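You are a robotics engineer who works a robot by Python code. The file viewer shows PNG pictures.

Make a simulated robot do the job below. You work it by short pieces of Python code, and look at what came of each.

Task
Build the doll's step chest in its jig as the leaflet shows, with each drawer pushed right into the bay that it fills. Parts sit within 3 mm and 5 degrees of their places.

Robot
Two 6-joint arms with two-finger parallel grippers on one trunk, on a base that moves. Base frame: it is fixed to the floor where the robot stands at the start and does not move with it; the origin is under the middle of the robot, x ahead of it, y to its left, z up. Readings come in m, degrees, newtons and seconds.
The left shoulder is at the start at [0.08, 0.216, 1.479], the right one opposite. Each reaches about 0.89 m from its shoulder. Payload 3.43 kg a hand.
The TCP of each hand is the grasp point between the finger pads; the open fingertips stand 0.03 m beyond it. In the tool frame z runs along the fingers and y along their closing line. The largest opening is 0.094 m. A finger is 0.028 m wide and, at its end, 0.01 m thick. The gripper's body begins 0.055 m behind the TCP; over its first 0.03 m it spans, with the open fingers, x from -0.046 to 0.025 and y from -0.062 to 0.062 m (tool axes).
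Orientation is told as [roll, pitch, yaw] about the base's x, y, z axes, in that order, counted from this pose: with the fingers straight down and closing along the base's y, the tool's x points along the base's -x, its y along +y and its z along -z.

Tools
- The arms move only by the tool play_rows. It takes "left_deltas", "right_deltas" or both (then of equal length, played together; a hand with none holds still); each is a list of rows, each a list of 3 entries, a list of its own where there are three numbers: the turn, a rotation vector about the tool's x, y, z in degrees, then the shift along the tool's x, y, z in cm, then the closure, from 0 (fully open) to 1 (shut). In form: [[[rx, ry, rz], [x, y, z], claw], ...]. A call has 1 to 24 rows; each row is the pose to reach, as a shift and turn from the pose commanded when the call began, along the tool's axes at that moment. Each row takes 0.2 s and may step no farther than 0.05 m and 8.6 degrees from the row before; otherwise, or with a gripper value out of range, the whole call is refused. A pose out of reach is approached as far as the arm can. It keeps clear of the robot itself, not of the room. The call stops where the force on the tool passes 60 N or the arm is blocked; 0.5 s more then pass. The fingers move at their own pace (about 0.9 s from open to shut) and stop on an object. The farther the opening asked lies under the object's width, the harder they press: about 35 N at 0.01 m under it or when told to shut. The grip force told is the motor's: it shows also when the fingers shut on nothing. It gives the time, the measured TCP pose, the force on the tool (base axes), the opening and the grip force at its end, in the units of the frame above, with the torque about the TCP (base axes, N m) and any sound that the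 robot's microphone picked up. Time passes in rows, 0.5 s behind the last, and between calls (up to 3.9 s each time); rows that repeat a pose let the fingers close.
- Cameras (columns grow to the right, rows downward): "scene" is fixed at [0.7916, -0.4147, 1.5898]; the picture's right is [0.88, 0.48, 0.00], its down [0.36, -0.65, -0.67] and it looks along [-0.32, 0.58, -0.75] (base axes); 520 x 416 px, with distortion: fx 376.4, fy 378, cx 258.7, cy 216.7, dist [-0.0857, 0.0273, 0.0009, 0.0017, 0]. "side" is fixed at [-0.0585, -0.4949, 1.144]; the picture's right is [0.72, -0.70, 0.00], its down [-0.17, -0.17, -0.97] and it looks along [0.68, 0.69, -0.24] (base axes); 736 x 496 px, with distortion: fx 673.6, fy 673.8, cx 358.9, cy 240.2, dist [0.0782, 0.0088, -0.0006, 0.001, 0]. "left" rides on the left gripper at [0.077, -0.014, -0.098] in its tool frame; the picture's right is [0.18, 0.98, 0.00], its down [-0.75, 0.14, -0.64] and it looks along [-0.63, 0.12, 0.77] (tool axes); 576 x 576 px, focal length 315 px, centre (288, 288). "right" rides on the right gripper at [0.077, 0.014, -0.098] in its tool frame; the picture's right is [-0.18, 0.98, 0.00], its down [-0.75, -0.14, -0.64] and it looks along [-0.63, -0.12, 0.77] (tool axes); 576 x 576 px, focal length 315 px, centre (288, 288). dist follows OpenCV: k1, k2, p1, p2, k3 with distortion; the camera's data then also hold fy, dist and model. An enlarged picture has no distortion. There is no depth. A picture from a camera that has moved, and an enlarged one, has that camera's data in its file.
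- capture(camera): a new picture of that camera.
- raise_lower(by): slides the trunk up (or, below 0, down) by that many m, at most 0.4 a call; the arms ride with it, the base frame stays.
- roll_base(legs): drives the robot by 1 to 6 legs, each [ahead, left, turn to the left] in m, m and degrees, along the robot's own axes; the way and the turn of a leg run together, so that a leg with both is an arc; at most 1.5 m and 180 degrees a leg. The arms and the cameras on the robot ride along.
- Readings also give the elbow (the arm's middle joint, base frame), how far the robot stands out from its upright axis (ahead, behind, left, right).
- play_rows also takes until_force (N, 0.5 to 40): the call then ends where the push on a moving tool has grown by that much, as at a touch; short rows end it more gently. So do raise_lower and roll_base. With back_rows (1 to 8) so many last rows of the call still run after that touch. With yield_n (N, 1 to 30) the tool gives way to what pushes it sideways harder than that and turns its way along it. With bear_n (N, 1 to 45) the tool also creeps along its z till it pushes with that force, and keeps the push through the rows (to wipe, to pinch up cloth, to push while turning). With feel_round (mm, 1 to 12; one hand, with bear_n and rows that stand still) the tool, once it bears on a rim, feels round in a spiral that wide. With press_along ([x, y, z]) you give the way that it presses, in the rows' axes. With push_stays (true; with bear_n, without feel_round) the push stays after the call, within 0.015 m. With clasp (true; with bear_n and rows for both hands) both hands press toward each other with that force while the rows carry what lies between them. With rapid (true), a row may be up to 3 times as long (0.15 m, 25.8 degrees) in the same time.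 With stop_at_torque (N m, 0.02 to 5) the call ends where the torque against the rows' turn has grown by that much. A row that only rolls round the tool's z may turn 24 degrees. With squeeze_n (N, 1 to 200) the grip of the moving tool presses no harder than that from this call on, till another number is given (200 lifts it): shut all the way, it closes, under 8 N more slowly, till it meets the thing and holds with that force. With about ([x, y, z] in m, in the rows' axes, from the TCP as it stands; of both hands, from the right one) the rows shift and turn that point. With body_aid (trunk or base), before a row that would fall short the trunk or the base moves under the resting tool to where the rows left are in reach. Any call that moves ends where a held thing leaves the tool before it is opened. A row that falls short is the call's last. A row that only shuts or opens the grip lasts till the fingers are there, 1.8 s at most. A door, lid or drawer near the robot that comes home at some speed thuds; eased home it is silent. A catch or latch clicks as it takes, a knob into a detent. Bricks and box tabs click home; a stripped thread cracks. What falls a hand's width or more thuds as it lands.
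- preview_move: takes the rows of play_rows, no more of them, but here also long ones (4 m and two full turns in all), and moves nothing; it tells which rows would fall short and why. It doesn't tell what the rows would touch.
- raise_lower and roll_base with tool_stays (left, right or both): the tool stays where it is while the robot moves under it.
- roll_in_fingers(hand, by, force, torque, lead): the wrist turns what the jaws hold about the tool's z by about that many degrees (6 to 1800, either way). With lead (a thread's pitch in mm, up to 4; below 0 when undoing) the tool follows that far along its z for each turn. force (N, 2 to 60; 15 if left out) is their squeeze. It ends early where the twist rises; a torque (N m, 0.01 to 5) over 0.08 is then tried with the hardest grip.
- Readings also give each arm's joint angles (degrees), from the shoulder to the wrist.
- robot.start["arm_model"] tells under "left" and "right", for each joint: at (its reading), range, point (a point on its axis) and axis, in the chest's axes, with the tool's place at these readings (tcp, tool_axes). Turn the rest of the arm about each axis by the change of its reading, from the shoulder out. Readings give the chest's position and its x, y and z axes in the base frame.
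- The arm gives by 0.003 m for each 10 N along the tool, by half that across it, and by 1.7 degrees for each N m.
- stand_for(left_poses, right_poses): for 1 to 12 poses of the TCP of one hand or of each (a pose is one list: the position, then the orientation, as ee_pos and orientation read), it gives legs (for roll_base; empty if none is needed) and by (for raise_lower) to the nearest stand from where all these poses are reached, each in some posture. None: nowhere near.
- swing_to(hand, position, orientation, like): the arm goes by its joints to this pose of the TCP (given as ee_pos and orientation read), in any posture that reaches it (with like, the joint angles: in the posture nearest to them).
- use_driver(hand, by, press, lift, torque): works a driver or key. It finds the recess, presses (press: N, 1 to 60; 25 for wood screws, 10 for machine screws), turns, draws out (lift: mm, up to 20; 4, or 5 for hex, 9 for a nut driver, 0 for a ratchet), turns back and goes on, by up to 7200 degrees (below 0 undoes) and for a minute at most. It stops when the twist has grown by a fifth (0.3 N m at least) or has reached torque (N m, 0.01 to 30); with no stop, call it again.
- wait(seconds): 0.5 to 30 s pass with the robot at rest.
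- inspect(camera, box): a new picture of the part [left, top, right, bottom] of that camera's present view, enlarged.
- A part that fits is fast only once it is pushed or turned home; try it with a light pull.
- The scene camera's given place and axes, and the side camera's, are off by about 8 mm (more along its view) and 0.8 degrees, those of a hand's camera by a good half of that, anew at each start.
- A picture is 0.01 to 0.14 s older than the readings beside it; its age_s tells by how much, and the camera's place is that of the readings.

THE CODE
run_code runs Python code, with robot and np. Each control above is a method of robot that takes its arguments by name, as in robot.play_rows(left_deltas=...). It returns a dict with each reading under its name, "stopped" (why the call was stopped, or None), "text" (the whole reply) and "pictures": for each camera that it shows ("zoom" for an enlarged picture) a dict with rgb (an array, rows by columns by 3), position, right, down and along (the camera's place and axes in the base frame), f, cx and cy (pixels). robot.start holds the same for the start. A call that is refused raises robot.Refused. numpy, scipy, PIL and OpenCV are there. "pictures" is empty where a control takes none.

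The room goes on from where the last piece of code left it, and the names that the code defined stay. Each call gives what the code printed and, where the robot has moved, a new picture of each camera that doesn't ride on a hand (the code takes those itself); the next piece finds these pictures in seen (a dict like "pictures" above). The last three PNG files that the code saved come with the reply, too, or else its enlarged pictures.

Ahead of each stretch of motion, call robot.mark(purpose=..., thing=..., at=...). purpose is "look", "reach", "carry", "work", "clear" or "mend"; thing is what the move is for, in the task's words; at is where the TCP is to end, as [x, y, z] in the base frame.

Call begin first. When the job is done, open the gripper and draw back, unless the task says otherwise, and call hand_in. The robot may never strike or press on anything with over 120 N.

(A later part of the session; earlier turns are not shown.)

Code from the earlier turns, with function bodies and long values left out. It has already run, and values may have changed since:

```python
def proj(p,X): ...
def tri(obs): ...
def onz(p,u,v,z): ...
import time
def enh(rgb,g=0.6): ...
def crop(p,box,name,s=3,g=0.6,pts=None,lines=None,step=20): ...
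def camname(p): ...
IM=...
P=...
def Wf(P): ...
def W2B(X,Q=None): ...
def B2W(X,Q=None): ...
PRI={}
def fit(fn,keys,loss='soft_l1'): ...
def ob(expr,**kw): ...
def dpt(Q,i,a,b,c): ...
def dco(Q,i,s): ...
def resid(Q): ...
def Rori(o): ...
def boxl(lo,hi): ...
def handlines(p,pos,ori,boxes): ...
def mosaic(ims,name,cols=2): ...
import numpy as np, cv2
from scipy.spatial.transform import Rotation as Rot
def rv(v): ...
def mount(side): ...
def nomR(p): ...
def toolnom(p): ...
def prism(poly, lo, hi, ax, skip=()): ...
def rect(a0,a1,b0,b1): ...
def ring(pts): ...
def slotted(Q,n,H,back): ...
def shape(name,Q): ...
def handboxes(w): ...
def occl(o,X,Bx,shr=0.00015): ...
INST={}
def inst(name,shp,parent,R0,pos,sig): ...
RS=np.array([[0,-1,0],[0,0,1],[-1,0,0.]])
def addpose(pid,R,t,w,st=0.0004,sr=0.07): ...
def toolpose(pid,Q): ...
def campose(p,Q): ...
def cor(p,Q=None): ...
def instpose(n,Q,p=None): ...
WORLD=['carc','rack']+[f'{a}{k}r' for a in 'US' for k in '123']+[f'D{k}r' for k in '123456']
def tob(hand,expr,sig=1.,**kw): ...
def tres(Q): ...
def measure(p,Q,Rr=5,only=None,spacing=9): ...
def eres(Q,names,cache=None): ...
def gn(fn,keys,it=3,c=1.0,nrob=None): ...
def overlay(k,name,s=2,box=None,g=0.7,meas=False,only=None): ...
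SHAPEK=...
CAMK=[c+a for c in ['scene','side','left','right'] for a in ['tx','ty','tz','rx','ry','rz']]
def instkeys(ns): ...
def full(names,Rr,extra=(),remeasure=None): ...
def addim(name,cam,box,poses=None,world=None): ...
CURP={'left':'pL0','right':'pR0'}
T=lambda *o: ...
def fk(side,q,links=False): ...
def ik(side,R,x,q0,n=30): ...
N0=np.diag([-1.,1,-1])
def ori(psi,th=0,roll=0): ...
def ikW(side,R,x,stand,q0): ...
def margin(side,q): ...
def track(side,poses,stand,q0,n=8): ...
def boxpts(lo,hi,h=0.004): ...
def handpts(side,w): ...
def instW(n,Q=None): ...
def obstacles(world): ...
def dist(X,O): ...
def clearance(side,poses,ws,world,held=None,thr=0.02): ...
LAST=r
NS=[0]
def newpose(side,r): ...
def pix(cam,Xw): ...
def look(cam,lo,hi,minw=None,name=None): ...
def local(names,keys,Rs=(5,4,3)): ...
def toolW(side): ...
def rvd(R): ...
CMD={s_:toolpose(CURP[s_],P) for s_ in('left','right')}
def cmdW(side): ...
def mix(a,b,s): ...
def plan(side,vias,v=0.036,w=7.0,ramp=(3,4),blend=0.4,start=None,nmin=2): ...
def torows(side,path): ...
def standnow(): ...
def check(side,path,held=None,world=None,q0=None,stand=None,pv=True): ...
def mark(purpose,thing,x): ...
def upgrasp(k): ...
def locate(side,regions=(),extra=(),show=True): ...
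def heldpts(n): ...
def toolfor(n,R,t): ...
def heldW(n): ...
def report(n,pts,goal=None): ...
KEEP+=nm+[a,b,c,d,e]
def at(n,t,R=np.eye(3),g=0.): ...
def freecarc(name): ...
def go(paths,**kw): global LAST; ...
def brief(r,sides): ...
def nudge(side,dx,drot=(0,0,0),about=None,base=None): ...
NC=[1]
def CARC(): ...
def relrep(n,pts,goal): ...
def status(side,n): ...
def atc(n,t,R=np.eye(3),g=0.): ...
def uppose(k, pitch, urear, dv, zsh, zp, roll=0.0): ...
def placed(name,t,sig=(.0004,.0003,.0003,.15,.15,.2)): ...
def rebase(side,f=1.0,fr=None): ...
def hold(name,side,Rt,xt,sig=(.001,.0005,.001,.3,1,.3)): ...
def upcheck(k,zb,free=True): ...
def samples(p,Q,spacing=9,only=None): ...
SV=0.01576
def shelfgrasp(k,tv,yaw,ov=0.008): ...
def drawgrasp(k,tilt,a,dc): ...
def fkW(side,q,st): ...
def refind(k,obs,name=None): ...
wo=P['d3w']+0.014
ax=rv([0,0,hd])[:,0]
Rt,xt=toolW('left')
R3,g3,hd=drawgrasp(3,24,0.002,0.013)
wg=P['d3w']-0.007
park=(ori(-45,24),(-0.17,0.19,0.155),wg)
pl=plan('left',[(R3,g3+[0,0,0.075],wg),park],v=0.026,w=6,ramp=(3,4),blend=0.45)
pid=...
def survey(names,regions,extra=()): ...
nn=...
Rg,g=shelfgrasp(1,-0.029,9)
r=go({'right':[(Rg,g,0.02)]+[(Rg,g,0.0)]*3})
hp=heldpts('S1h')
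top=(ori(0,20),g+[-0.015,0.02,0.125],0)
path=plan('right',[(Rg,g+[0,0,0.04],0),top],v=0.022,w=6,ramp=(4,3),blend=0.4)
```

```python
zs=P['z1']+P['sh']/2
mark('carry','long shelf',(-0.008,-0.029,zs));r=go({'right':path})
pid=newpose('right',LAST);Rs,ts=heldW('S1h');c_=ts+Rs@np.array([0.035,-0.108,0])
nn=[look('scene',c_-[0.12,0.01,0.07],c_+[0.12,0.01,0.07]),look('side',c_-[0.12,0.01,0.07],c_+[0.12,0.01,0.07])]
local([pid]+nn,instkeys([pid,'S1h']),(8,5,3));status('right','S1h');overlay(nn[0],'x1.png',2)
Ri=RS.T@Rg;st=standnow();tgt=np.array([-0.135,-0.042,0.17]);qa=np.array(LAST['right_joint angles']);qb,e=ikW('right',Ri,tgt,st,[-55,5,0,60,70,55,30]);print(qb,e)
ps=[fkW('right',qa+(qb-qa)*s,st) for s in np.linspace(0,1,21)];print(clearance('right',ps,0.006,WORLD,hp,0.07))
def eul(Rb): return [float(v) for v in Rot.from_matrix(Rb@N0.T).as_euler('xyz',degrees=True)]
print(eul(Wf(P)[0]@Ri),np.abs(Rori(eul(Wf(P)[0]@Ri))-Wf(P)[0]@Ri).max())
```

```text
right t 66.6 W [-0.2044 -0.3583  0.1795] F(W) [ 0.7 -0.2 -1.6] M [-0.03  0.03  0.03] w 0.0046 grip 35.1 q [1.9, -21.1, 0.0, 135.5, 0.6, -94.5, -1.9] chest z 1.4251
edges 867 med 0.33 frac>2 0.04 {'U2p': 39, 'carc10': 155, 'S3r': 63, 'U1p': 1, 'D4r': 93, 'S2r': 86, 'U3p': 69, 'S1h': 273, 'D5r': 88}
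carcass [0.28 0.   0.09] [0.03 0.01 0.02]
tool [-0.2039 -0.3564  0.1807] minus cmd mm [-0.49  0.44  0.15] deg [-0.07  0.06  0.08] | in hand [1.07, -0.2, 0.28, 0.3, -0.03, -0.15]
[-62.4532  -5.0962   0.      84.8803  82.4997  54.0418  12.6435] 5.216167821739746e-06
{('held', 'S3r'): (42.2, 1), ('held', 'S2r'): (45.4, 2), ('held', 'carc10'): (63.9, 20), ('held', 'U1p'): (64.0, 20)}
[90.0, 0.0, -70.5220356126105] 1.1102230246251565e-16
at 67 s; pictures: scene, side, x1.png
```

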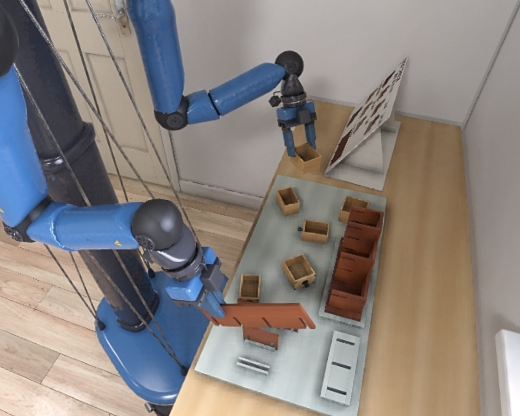

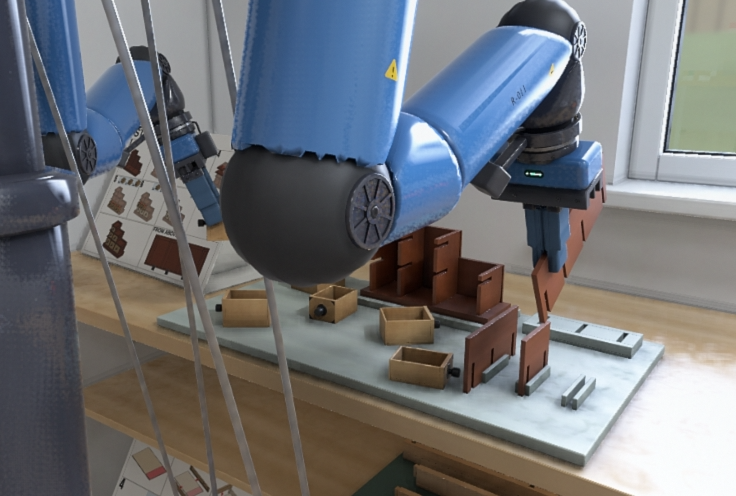

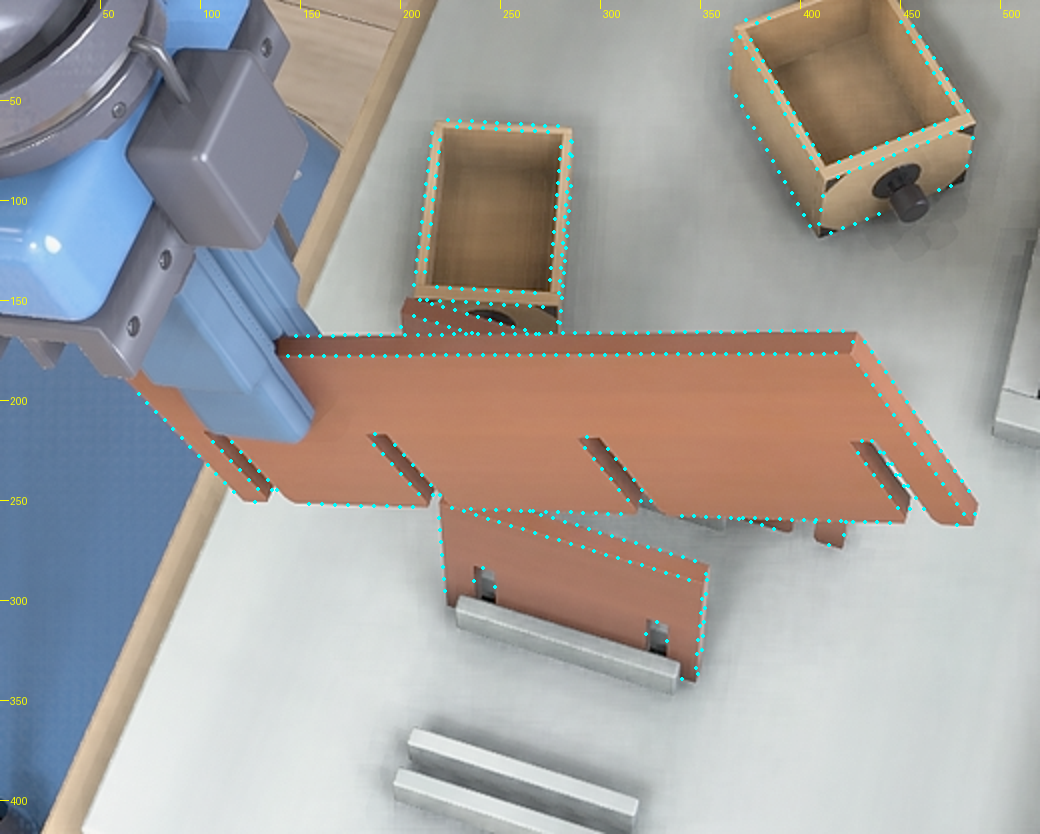

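```python
def swing(side,R,x,like):
    global LAST
    Rw,o=Wf(P);r=robot.swing_to(hand=side,position=[float(v) for v in Rw@np.array(x)+o],orientation=eul(Rw@R),like=[float(v) for v in like]);LAST=r;CMD[side]=(Rw@R,Rw@np.array(x)+o);brief(r,[side]);return r
def trunk(by,**kw):
    global LAST
    r=robot.raise_lower(by=by,**kw);LAST=r
    for s_ in CMD:
        if kw.get('tool_stays') not in (s_,'both'): CMD[s_]=(CMD[s_][0],CMD[s_][1]+[0,0,by])
    brief(r,['left','right']);return r
r=swing('right',Ri,tgt,qb)
if not r['stopped'] and abs(r['right_joint angles'][5]-qb[5])<10:
    r=trunk(-0.05)
    pl_=newpose('left',LAST);pid=newpose('right',LAST);IM[pl_]['poses']=dict(CURP)
    local([pid],instkeys([pid,'S1h']),(6,4,3));status('right','S1h');overlay(pid,'x1.png',1.5)
```

```text
Traceback (most recent call last):
  File "code58", line 11, in <module>
    r=swing('right',Ri,tgt,qb)
  File "code58", line 4, in swing
    Rw,o=Wf(P);r=robot.swing_to(hand=side,position=[float(v) for v in Rw@np.array(x)+o],orientation=eul(Rw@R),like=[float(v) for v in like]);LAST=r;CMD[side]=(Rw@R,Rw@np.array(x)+o);brief(r,[side]);return r
                 ~~~~~~~~~~~~~~^^^^^^^^^^^^^^^^^^^^^^^^^^^^^^^^^^^^^^^^^^^^^^^^^^^^^^^^^^^^^^^^^^^^^^^^^^^^^^^^^^^^^^^^^^^^^^^^^^^^^^^^^^^^^
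Refused: it found no way there; nothing moved
at 67 s; pictures: scene, side
```

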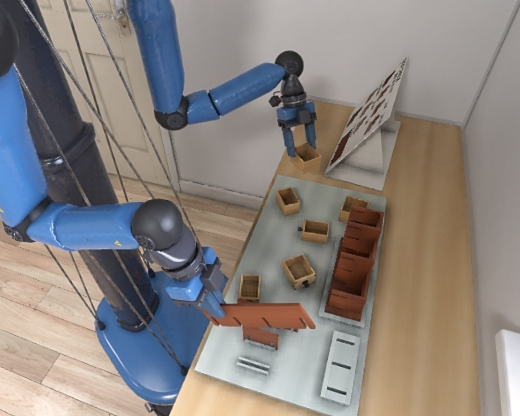

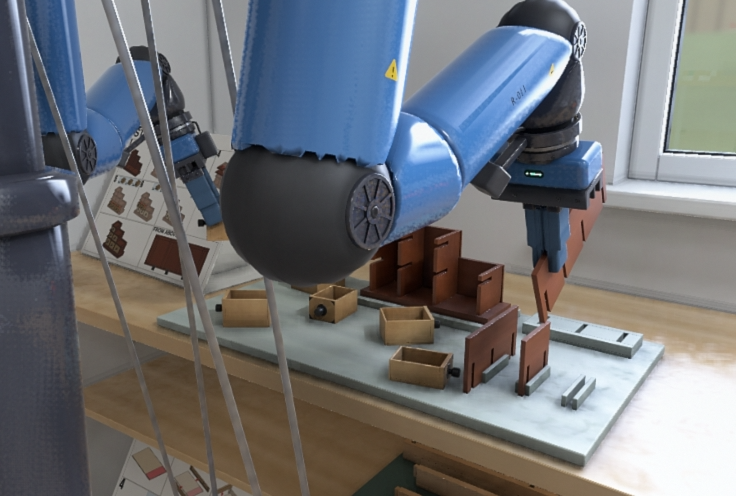

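```python
def pv(side,path): return robot.preview_move(**{side+'_deltas':torows(side,path)})['text']
ps=[(*fkW('right',qa+(qb-qa)*s,st),0) for s in np.linspace(0,1,21)[1:]]
print(pv('right',ps))
print(pv('right',[(Ri,tgt,0)]))
Rw,o=Wf(P)
for t_ in [tgt,(-0.085,-0.029,0.1),(-0.085,-0.029,0.05),(-0.008,-0.029,0.05)]:
    print(t_,robot.stand_for(right_poses=[[float(v) for v in W2B(t_)]+eul(Rw@Ri)])['text'])
```

```text
right hand would fall short: row 20 (row 20: the arm would meet the robot's body; short by 0.017 m and 4.0 degrees; no clear posture reaches the last pose from here; it does with the base 0.0 m ahead and 0.1 to the left; it does with the tool turned by [-4.0, 10.0, 11.0] degrees about the base axes; with body_aid the robot looks for a place from which the rows are in reach)
right hand would fall short: row 1 (row 1: joint 6 at its end (1 is at the shoulder); short by 0.036 m and 12.0 degrees; no clear posture reaches the last pose from here; it does with the base 0.0 m ahead and 0.1 to the left; it does with the tool turned by [-4.0, 10.0, 11.0] degrees about the base axes; with body_aid the robot looks for a place from which the rows are in reach)
[-0.135 -0.042  0.17 ] legs: [[0.0, 0.075, 0.0]]
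by: 0.0
(-0.085, -0.029, 0.1) legs: []
by: -0.1
(-0.085, -0.029, 0.05) legs: []
by: -0.2
(-0.008, -0.029, 0.05) legs: []
by: -0.2
at 67 s; pictures: scene, side
```

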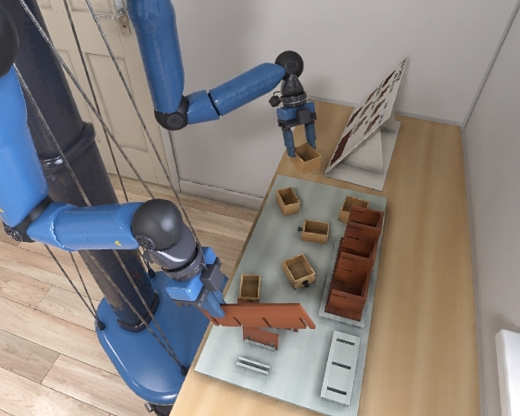

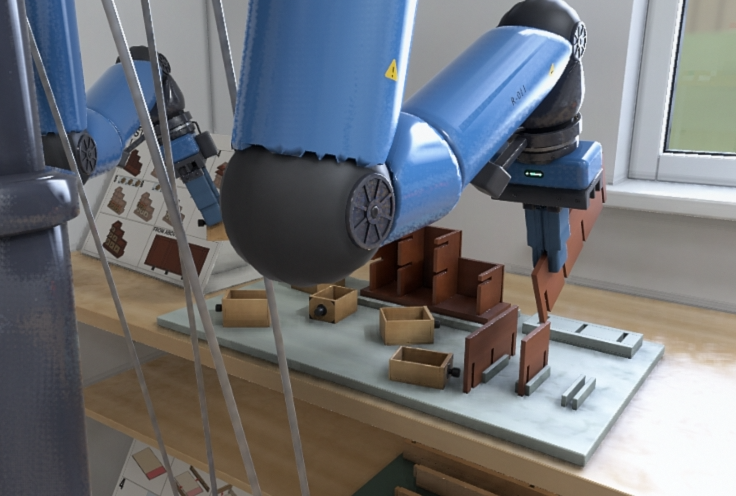

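```python
for tgt in [(-0.115,-0.05,0.17),(-0.105,-0.04,0.17),(-0.11,-0.06,0.17)]:
    qb,e=ikW('right',Ri,tgt,st,[-55,5,0,60,70,55,30])
    ps=[(*fkW('right',qa+(qb-qa)*s,st),0) for s in np.linspace(0,1,19)[1:]]
    print(tgt,qb.round(0),clearance('right',[p[:2] for p in ps],0.006,WORLD,hp,0.07))
    print(pv('right',ps+[(Ri,np.array(x),0) for x in [(-0.09,-0.029,0.14),(-0.085,-0.029,0.10),(-0.045,-0.029,0.099),(-0.008,-0.029,0.099)]]))
```

```text
(-0.115, -0.05, 0.17) [-59.  -5.   0.  84.  81.  50.  13.] {('held', 'S3r'): (41.5, 0), ('held', 'S2r'): (44.5, 1), ('held', 'U1p'): (46.6, 17), ('held', 'carc10'): (46.8, 17)}
every row is in reach
(-0.105, -0.04, 0.17) [-58.  -2.   0.  82.  81.  50.  14.] {('held', 'carc10'): (38.7, 17), ('held', 'U1p'): (38.8, 17), ('held', 'S3r'): (41.2, 0), ('held', 'S2r'): (43.9, 1), ('held', 'U2p'): (68.5, 17)}
every row is in reach
(-0.11, -0.06, 0.17) [-57.  -6.   0.  85.  81.  49.  14.] {('held', 'S3r'): (41.5, 0), ('held', 'U1p'): (42.6, 17), ('held', 'S2r'): (44.4, 1), ('held', 'carc10'): (45.1, 17)}
every row is in reach
at 67 s; pictures: scene, side
```

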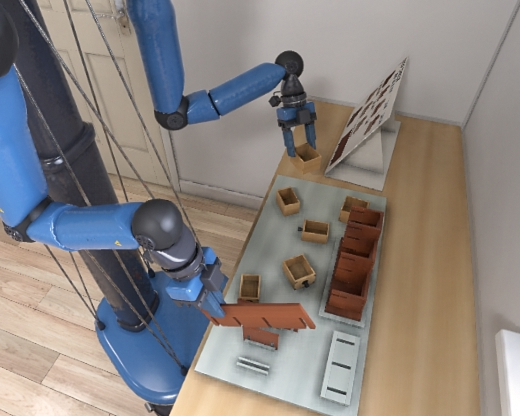

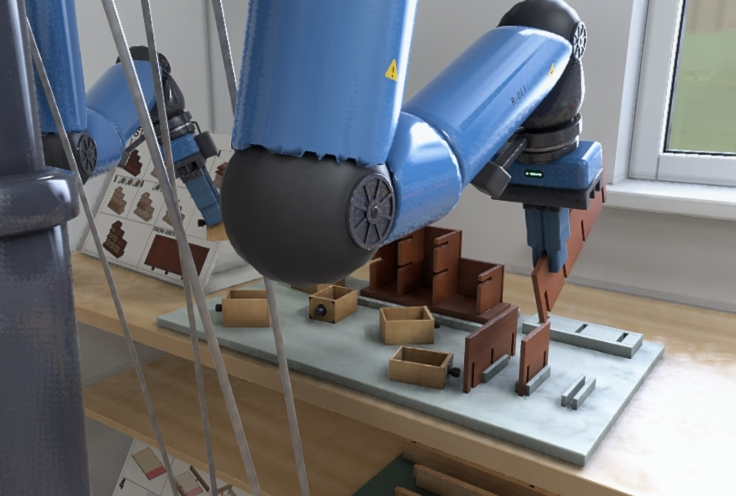

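```python
tgt=np.array([-0.108,-0.045,0.17]);qb,e=ikW('right',Ri,tgt,st,[-55,5,0,60,70,55,30])
r=swing('right',Ri,tgt,qb)
if not r['stopped'] and abs(r['right_joint angles'][5]-qb[5])<10:
    r=trunk(-0.05)
    pl_=newpose('left',LAST);pid=newpose('right',LAST);IM[pl_]['poses']=dict(CURP)
    local([pid],instkeys([pid,'S1h']),(6,4,3));status('right','S1h');overlay(pid,'x1.png',1.5)
```

```text
Traceback (most recent call last):
  File "code61", line 3, in <module>
    r=swing('right',Ri,tgt,qb)
  File "code58", line 4, in swing
    Rw,o=Wf(P);r=robot.swing_to(hand=side,position=[float(v) for v in Rw@np.array(x)+o],orientation=eul(Rw@R),like=[float(v) for v in like]);LAST=r;CMD[side]=(Rw@R,Rw@np.array(x)+o);brief(r,[side]);return r
                 ~~~~~~~~~~~~~~^^^^^^^^^^^^^^^^^^^^^^^^^^^^^^^^^^^^^^^^^^^^^^^^^^^^^^^^^^^^^^^^^^^^^^^^^^^^^^^^^^^^^^^^^^^^^^^^^^^^^^^^^^^^^
Refused: it found no way there; nothing moved
at 67 s; pictures: scene, side
```

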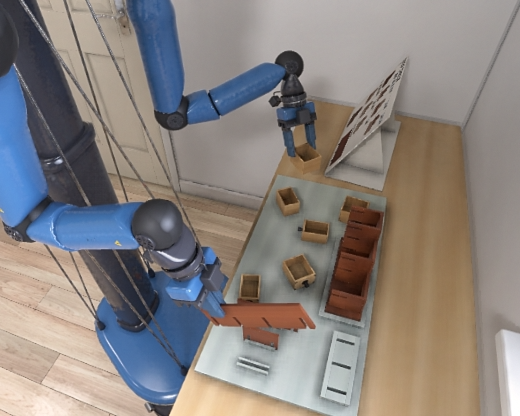

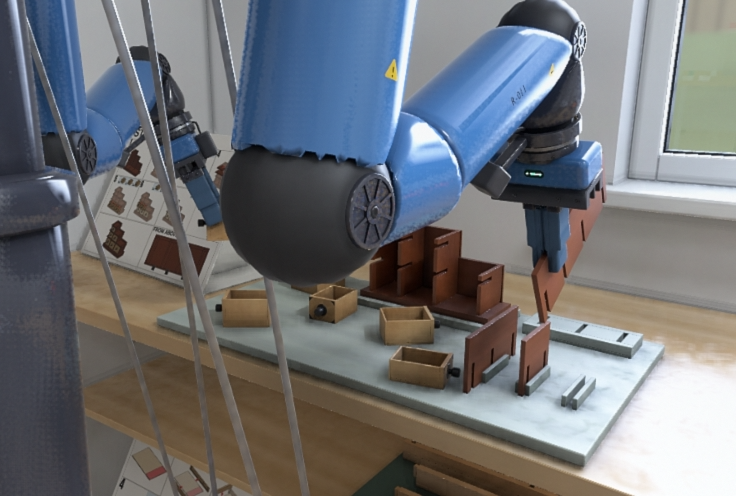

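```python
def jpath(side,qa,qb,st,end,n=22,g=0.,start=None,shift=None):
    Ra,xa=start or cmdW(side);Fa=fkW(side,qa,st);Fb=fkW(side,qb,st);out=[]
    tt=(np.arange(n*20)+.5)/20;vel=np.sin(np.pi/2*np.clip(tt/3,0,1))*np.sin(np.pi/2*np.clip((n-tt)/4,0,1));cs=np.cumsum(vel);cs=cs[19::20]/cs[-1]
    for s in cs:
        R,x=fkW(side,qa+(qb-qa)*s,st)
        out.append((rv(rvd(Ra@Fa[0].T)*(1-s)+rvd(end[0]@Fb[0].T)*s)@R,x+(xa-Fa[1])*(1-s)+(np.array(end[1])-Fb[1])*s,g))
    P_=[(Ra,xa)]+[o[:2] for o in out]
    print('max step %.3f m %.1f deg'%(max(np.linalg.norm(a[1]-b[1]) for a,b in zip(P_[:-1],P_[1:])),max(np.linalg.norm(rvd(a[0]@b[0].T)) for a,b in zip(P_[:-1],P_[1:]))),'J6',(qa[5]+(qb[5]-qa[5])*cs).round(0))
    return out
F=fkW('right',qa,st);print('model-meas',(F[1]-toolW('right')[1])*1000,rvd(F[0]@toolW('right')[0].T))
qa2,_=ikW('right',*cmdW('right'),st,qa)
path=jpath('right',qa2,qb,st,(Ri,tgt),24);check('right',path,held=hp)
```

```text
model-meas [ 0.5988 -0.5754 -0.3232] [-0.0287  0.0124 -0.0351]
max step 0.035 m 6.9 deg J6 [-93. -88. -82. -75. -68. -61. -55. -48. -41. -35. -28. -21. -14.  -8.  -1.   6.  12.  19.  26.  33.  39.  45.  48.  50.]
rows 24 q_end [-58.  -3.   0.  83.  81.  50.  14.] margin 12.1 err 0.0000 maxdq 7
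clear {}
preview: every row is in reach
at 67 s; pictures: scene, side
```

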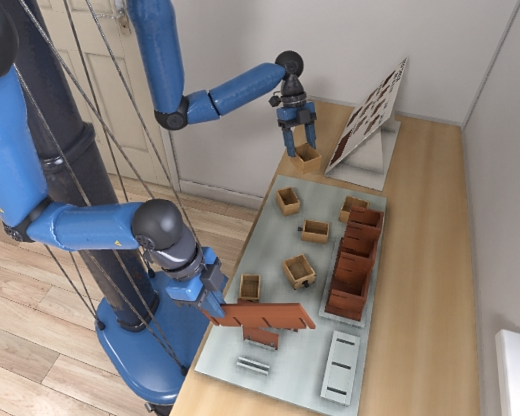

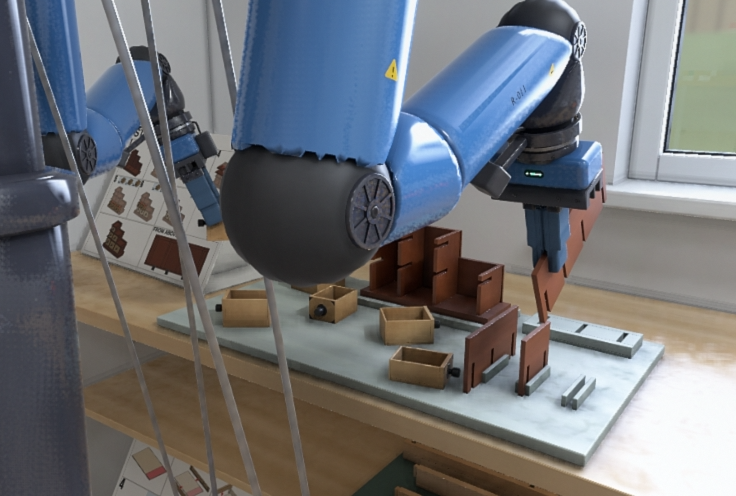

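```python
def bestn(qa,qb,ns=(21,22,23,24)):
    sc=[]
    for n in ns:
        tt=(np.arange(n*20)+.5)/20;vel=np.sin(np.pi/2*np.clip(tt/3,0,1))*np.sin(np.pi/2*np.clip((n-tt)/4,0,1));cs=np.cumsum(vel);cs=cs[19::20]/cs[-1];sc.append(np.abs(qa[5]+(qb[5]-qa[5])*cs).min())
    return ns[int(np.argmax(sc))]
path=jpath('right',qa2,qb,st,(Ri,tgt),bestn(qa2,qb));t_=pv('right',path);print(t_)
if 'every row' in t_:
    r=go({'right':path})
    if not r['stopped'] and abs(r['right_joint angles'][5]-qb[5])<10:
        r=trunk(-0.05)
        pl_=newpose('left',LAST);pid=newpose('right',LAST);IM[pl_]['poses']=dict(CURP)
        local([pid],instkeys([pid,'S1h']),(6,4,3));status('right','S1h');overlay(pid,'x1.png',1.5)
```

```text
max step 0.037 m 7.3 deg J6 [-93. -88. -81. -74. -67. -60. -53. -46. -39. -32. -25. -18. -11.  -3.   4.  11.  18.  25.  32.  39.  44.  48.  50.]
every row is in reach
right t 71.5 W [-0.1077 -0.0461  0.17  ] F(W) [ 1.2  0.7 -0.6] M [ 0.02 -0.    0.05] w 0.0046 grip 35.4 q [-57.6, -3.5, 0.0, 83.2, 80.7, 49.2, 13.6] chest z 1.4251
left t 72.7 W [-0.1702  0.188   0.1046] F(W) [-0.3 -0.  -0.4] M [0.01 0.01 0.  ] w 0.0561 grip 23.3 q [33.4, -7.1, 0.0, 118.2, 24.1, -104.5, -70.9] chest z 1.3742
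right t 72.7 W [-0.1085 -0.0461  0.1206] F(W) [ 0.2 -0.  -0.6] M [0.04 0.01 0.02] w 0.0046 grip 35.0 q [-57.6, -3.6, 0.0, 83.2, 80.7, 49.1, 13.6] chest z 1.3742
edges 261 med 0.39 frac>2 0.10 {'U2p': 10, 'carc10': 138, 'U1p': 36, 'D4r': 17, 'S1h': 25, 'D6r': 8, 'D2r': 27}
carcass [0.28 0.   0.09] [0.03 0.01 0.02]
tool [-0.1089 -0.0469  0.1202] minus cmd mm [-0.88 -1.89  0.19] deg [-0.23 -0.23  0.32] | in hand [0.65, -0.34, -0.38, 0.0, 0.25, -0.0]
at 73 s; pictures: scene, side, x1.png
```

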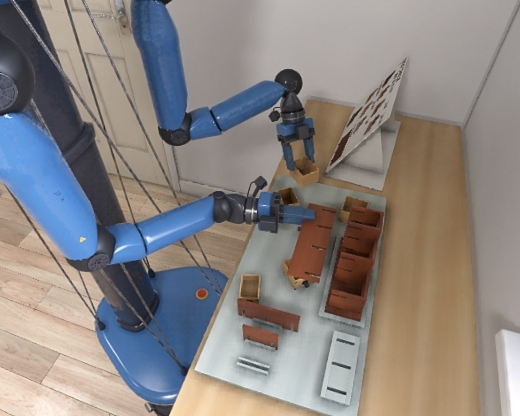

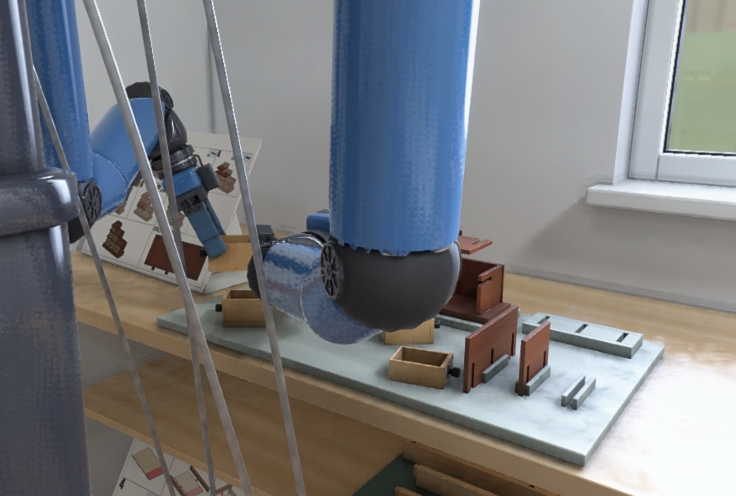

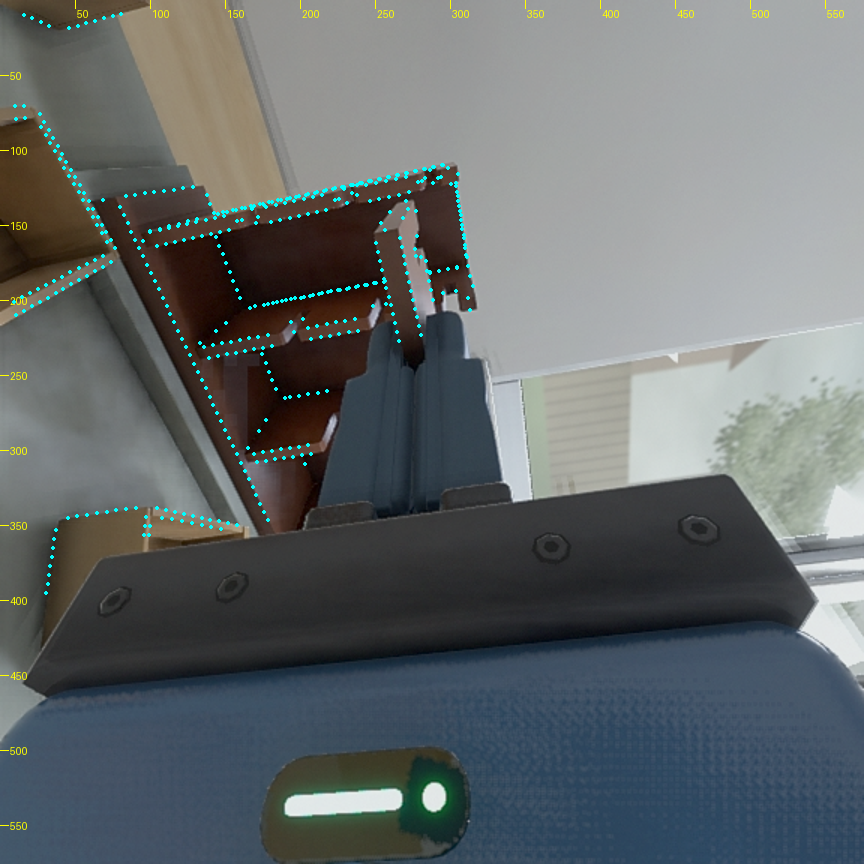

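```python
def shcheck(k,free=True,Rs=(5,3),side_ok=True,new=True):
    n=f'S{k}h';pid=newpose('right',LAST) if new else CURP['right'];Rh,th=heldW(n);L=P[f's{k}l'];z=th[2];u0=th[0];v0=th[1]
    names=[look('scene',(u0,v0-min(L,0.11),z-0.02),(0.03,v0,z+0.02)),look('right',(u0,v0-0.14,z-0.03),(0.03,v0,z+0.03)),look('right',(u0,v0-0.07,z-0.012),(0.01,v0,z+0.012))]
    if L>0.1: names.append(look('scene',(u0,v0-L,z-0.02),(0.03,v0-L+0.1,z+0.02)))
    if side_ok: names.append(look('side',(u0,v0-L,z-0.02),(0.05,v0-L+0.03,z+0.02)))
    ks=instkeys([pid,n]);local([pid],instkeys([pid]),(4,));local([pid]+names,ks,Rs)
    if free:
        NC[0]+=1;cn=freecarc(f'carc{NC[0]}')
        for k_ in [pid]+names: IM[k_]['world']=list(WORLD)
        local([pid]+names,ks+instkeys([cn]+[w for w in WORLD if w[0] in 'US' and w[-1]=='p']),(3,2))
    gl=np.array([0,SV,P[f'z{k}']+P['sh']/2]);sl=[-P[f's{k}'+j] for j in 'abcd'[:5-k]]
    relrep(n,[(0.069,sl[0],0),(0.069,sl[-1],0),(0.0345,sl[0],0),(0.0345,sl[-1],0)],gl);status('right',n);return names
nn=shcheck(1,free=False,new=False);overlay(nn[0],'x1.png',2);overlay(nn[3],'x2.png',2);overlay(nn[4],'x3.png',1.5)
```

```text
edges 260 med 0.48 frac>2 0.16 {'U2p': 10, 'carc10': 138, 'U1p': 33, 'D4r': 15, 'S1h': 28, 'D6r': 8, 'D2r': 28}
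edges 2240 med 0.47 frac>2 0.04 {'U2p': 199, 'carc10': 719, 'U1p': 406, 'D4r': 95, 'S1h': 587, 'D6r': 79, 'U3p': 111, 'D1r': 19, 'D2r': 25}
S1h in carcass: rot [-0.53 -0.07  0.35] [-101.44  -16.72   70.71] [-100.26  -16.71   72.49] [-101.44  -16.93   70.67] [-100.26  -16.92   72.45]
carcass [0.28 0.   0.09] [0.03 0.01 0.02]
tool [-0.1086 -0.0467  0.1201] minus cmd mm [-0.59 -1.71  0.06] deg [-0.25 -0.17  0.23] | in hand [0.51, -0.3, -0.36, 0.15, 0.14, -0.21]
at 73 s; pictures: x1.png, x2.png, x3.png
```

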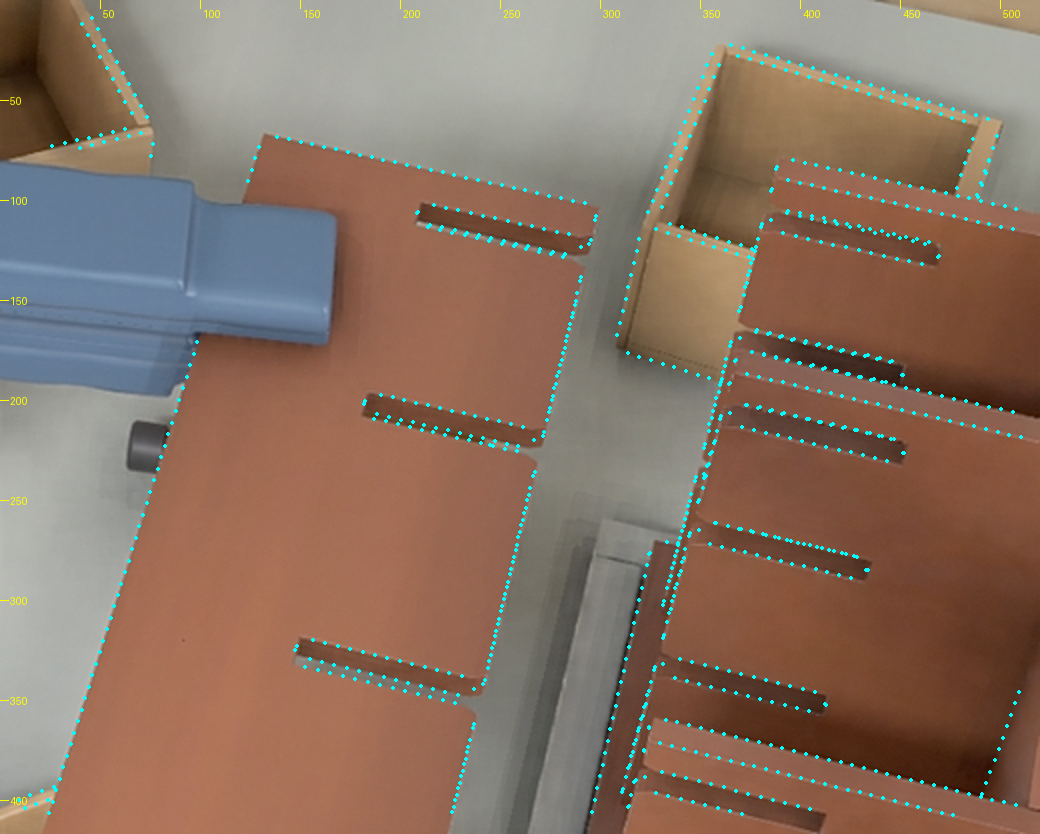

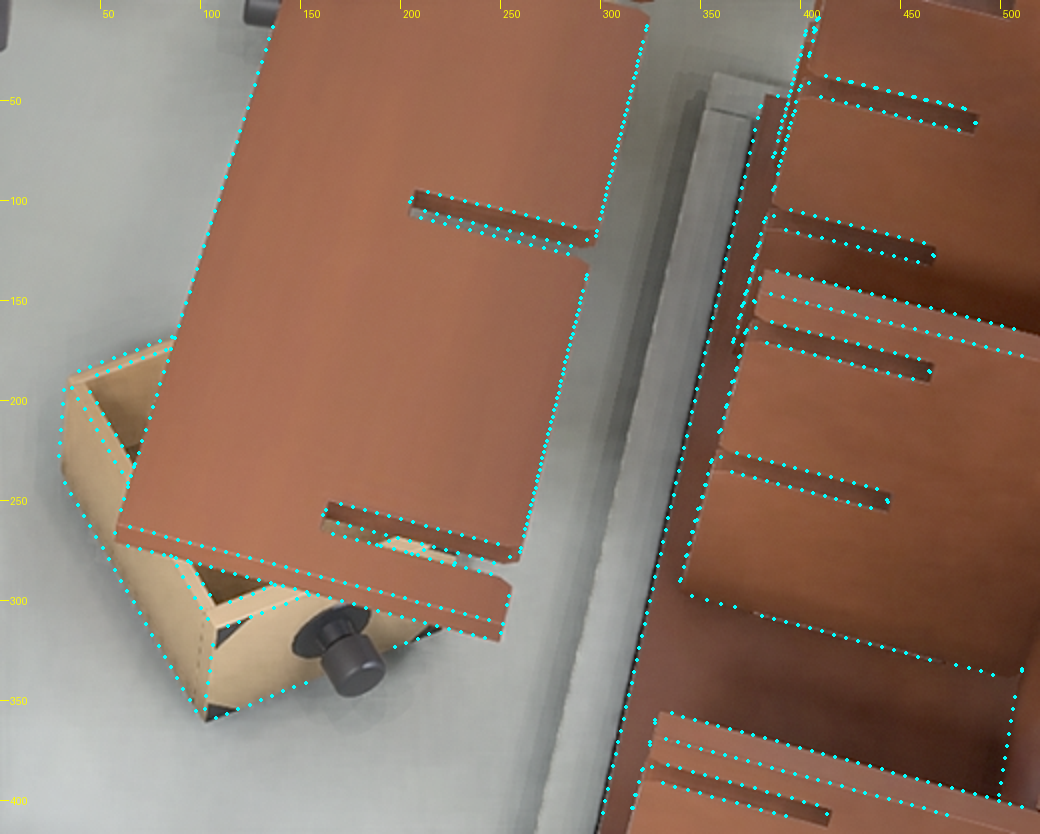

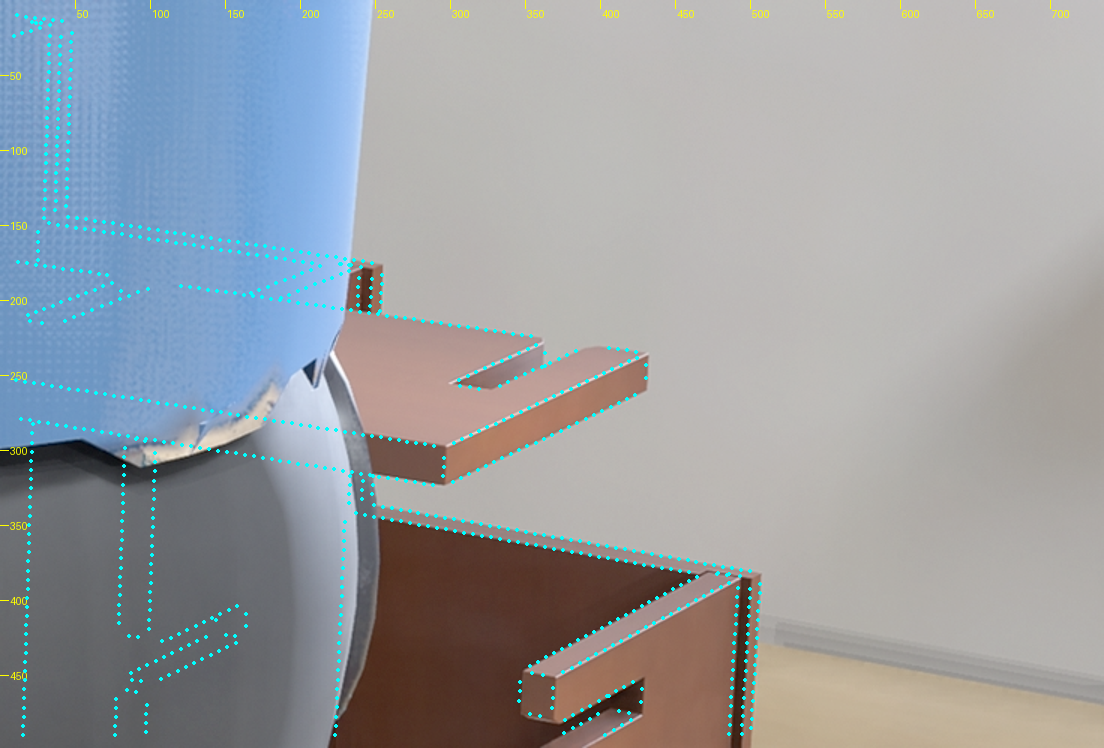

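```python
la=[look('left',(-0.22,0.05,-0.02),(-0.12,0.15,0.025)),look('left',(-0.2,-0.3,-0.02),(-0.05,-0.08,0.05)),look('left',(-0.17,0.12,0.04),(-0.1,0.2,0.1))]
local([pl_]+la,instkeys([pl_,'D3h']),(8,5,3))
KEEP+=nn+[pid]+la+[pl_]
t0=time.time()
for Rr in (4,3): sd=full(KEEP,Rr,extra=['t0','t1','tl'],remeasure=nn+[pid]+la+[pl_])
print(time.time()-t0)
print({k:(round(P[k],4),round(float(sd[k]),4)) for k in ['ox','oy','oz','yaw']+CAMK});print({k:round(P[k]*1000,2) for k in SHAPEK[:28]})
print({k:round(float(np.median(np.abs(eres(P,[k])))),2) for k in nn+[pid]+la+[pl_]})
gl=np.array([0,SV,zs]);relrep('S1h',[(0.069,-0.0129,0),(0.069,-0.204,0)],gl);status('right','S1h');status('left','D3h')
overlay(pl_,'x1.png',1.5);overlay(nn[1],'x2.png',1.5)
```

```text
edges 800 med 0.42 frac>2 0.09 {'carc10': 61, 'U1p': 18, 'D4r': 89, 'S2r': 46, 'D6r': 5, 'D1r': 235, 'D5r': 66, 'D3h': 280}
edges 14793 med 0.25 frac>2 0.04
edges 14788 med 0.24 frac>2 0.03
33.693236112594604
{'ox': (0.687, 0.0003), 'oy': (0.2391, 0.0003), 'oz': (0.7983, 0.0004), 'yaw': (10.5207, 0.0426), 'scenetx': (-0.0002, 0.0006), 'scenety': (-0.0032, 0.0005), 'scenetz': (0.0069, 0.0008), 'scenerx': (0.2704, 0.0196), 'scenery': (0.267, 0.0338), 'scenerz': (0.5585, 0.0324), 'sidetx': (0.0016, 0.0007), 'sidety': (0.0003, 0.0005), 'sidetz': (-0.0033, 0.0008), 'siderx': (-0.0004, 0.0159), 'sidery': (-0.1123, 0.0397), 'siderz': (-0.3753, 0.0153), 'lefttx': (-0.0022, 0.0001), 'leftty': (-0.005, 0.0002), 'lefttz': (0.0039, 0.0003), 'leftrx': (0.209, 0.0503), 'leftry': (0.2116, 0.0498), 'leftrz': (-0.397, 0.0402), 'righttx': (0.0016, 0.0001), 'rightty': (0.0025, 0.0002), 'righttz': (-0.001, 0.0004), 'rightrx': (0.227, 0.0371), 'rightry': (0.1836, 0.0379), 'rightrz': (0.6114, 0.0358)}
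{'t': 5.84, 'H1': 60.72, 'H2': 104.57, 'H3': 140.35, 'ub': 69.68, 'ug': 72.62, 'uo': 76.63, 'bf': -5.15, 'bb': 78.6, 'bl': 20.9, 'br': -206.42, 'm0': 14.7, 'm1': 54.88, 'mw': 3.15, 'gw': 3.26, 'v1': -50.84, 'v2': -114.65, 'v3': -188.43, 'be': 4.93, 'du': 72.22, 'z1': 45.7, 'z2': 89.54, 'z3': 125.43, 'sh': 6.55, 'sd': 34.75, 'ss': 34.72, 'sw': 3.29, 'sD': 69.3}
{'scene106': 0.37, 'right107': 0.32, 'right108': 0.33, 'scene109': 0.4, 'side110': 0.2, 'pR105': 0.47, 'left111': 0.22, 'left112': 0.33, 'left113': 0.28, 'pL104': 0.53}
S1h in carcass: rot [-0.54 -0.02  0.32] [-101.52  -16.64   70.76] [-100.47  -16.63   72.58]
carcass [ 0.24 -0.06  0.05] [0.03 0.01 0.06]
tool [-0.1086 -0.0466  0.1201] minus cmd mm [-0.29 -1.56  0.04] deg [-0.24 -0.17  0.28] | in hand [0.45, -0.29, -0.5, 0.21, 0.12, -0.23]
carcass [ 0.24 -0.06  0.05] [0.03 0.01 0.06]
tool [-0.1708  0.1886  0.1051] minus cmd mm [-0.66 -1.34  0.02] deg [ 0.26 -0.    0.03] | in hand [1.21, -0.07, -0.92, -0.19, 0.51, 0.07]
at 73 s; pictures: x1.png, x2.png
```

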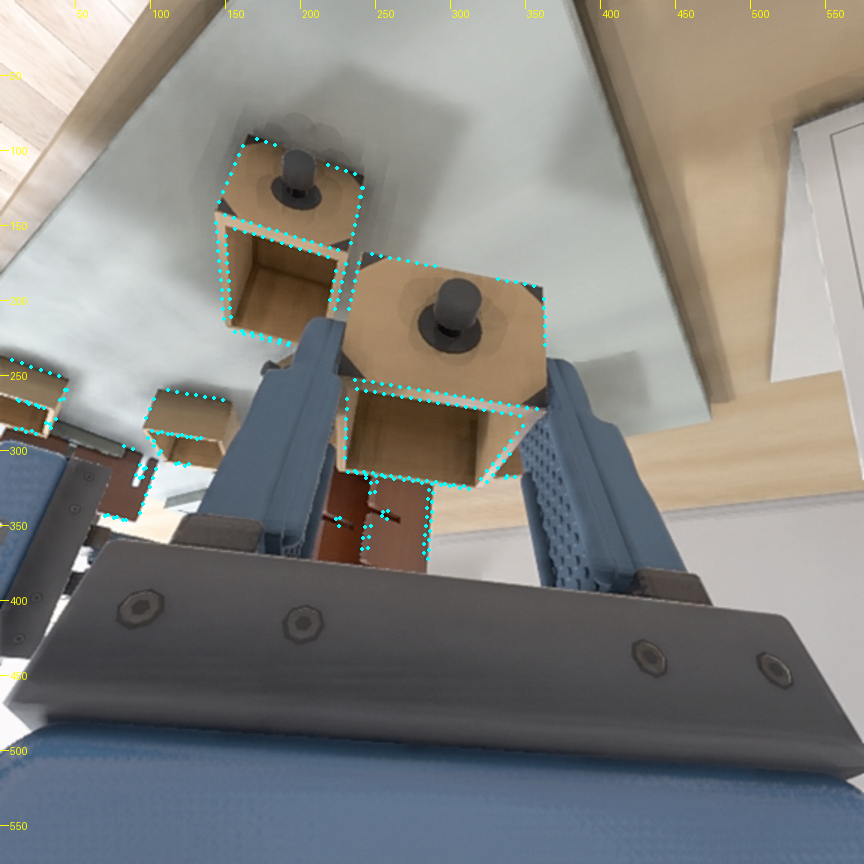

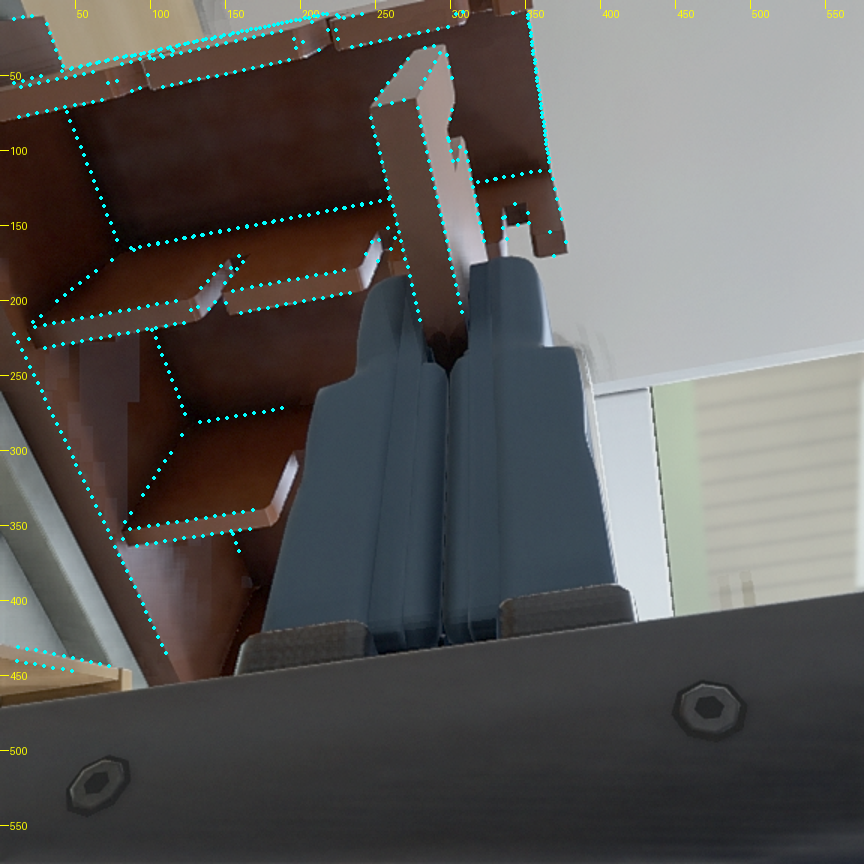

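```python
zs=P['z1']+P['sh']/2
rebase('right',0.7,0.7)
hv=atc('S1h',(-0.0735,SV,zs))
path=plan('right',[(hv[0],hv[1]+[-0.003,0,0.035],0),hv],v=0.016,ramp=(2,5),blend=0.45)
check('right',path,held=heldpts('S1h'))
print(clearance('right',[atc('S1h',(u,SV,zs))[:2] for u in np.linspace(-0.073,0,9)],0.006,WORLD))
print(pv('right',path+[atc('S1h',(u,SV,zs)) for u in (-0.04,0.002)]))
```

```text
rows 8 q_end [-56.   7.   0.  57.  67.  52.  34.] margin 49.4 err 0.0000 maxdq 5
clear {('held', 'U3p'): (3.9, 7), ('held', 'U1p'): (4.1, 7), ('held', 'U2p'): (4.2, 7), ('held', 'carc10'): (4.2, 7)}
preview: every row is in reach
{('fing', 'U1p'): (3.5, 8), ('body', 'D2r'): (7.4, 3), ('body', 'D4r'): (8.3, 8), ('fing', 'carc10'): (10.3, 6), ('wrist', 'D4r'): (14.4, 8), ('wrist', 'D2r'): (15.5, 8), ('fing', 'D2r'): (19.1, 0)}
every row is in reach
at 73 s; pictures: scene, side
```

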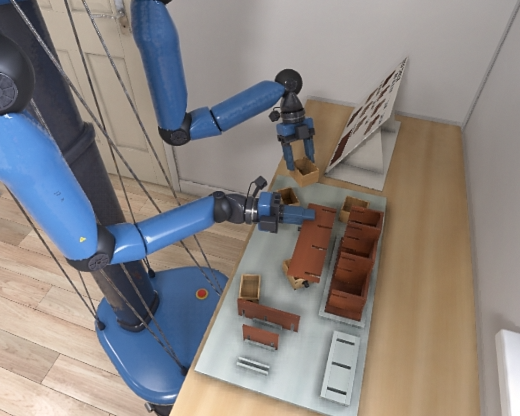

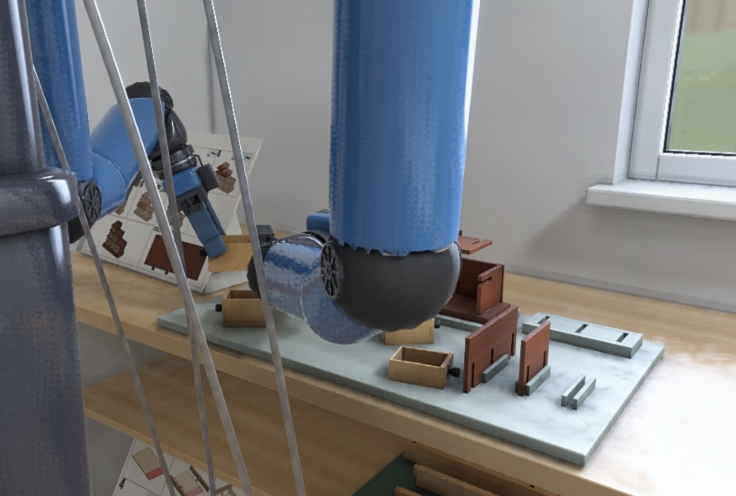

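```python
r=go({'right':path})
nn=shcheck(1);overlay(nn[0],'x1.png',2);overlay(nn[2],'x2.png',1.5);overlay(nn[4],'x3.png',1.5)
```

```text
right t 74.8 W [-0.0806 -0.0289  0.049 ] F(W) [ 0.1  0.1 -0.7] M [ 0.07 -0.01  0.  ] w 0.0046 grip 34.9 q [-55.5, 7.2, 0.0, 56.7, 67.4, 52.0, 34.3] chest z 1.3741
edges 179 med 0.41 frac>2 0.10 {'U2p': 10, 'carc10': 86, 'U1p': 20, 'S1h': 24, 'D6r': 3, 'D2r': 36}
edges 2755 med 0.40 frac>2 0.03 {'U2p': 324, 'carc10': 921, 'U1p': 292, 'S1h': 636, 'D4r': 148, 'D6r': 32, 'U3p': 174, 'S2r': 59, 'D1r': 4, 'D2r': 165}
edges 2501 med 0.29 frac>2 0.01 {'U2p': 301, 'U1p': 293, 'S1h': 578, 'carc11': 807, 'D6r': 31, 'D4r': 137, 'U3p': 164, 'S2r': 57, 'D1r': 1, 'D2r': 132}
S1h in carcass: rot [ 0.02  0.2  -0.16] [-73.4   -0.56  -0.05] [-73.95  -0.56  -0.13] [-73.4   -0.46   0.07] [-73.95  -0.46  -0.  ]
carcass [ 0.38 -0.05  0.06] [ 0.02  0.04 -0.  ]
tool [-0.0811 -0.0296  0.0494] minus cmd mm [-0.32 -0.12  0.27] deg [ 0.03  0.21 -0.23] | in hand [0.27, -0.32, -0.06, 0.22, 0.12, -0.24]
at 75 s; pictures: scene, side, x1.png, x2.png, x3.png
```

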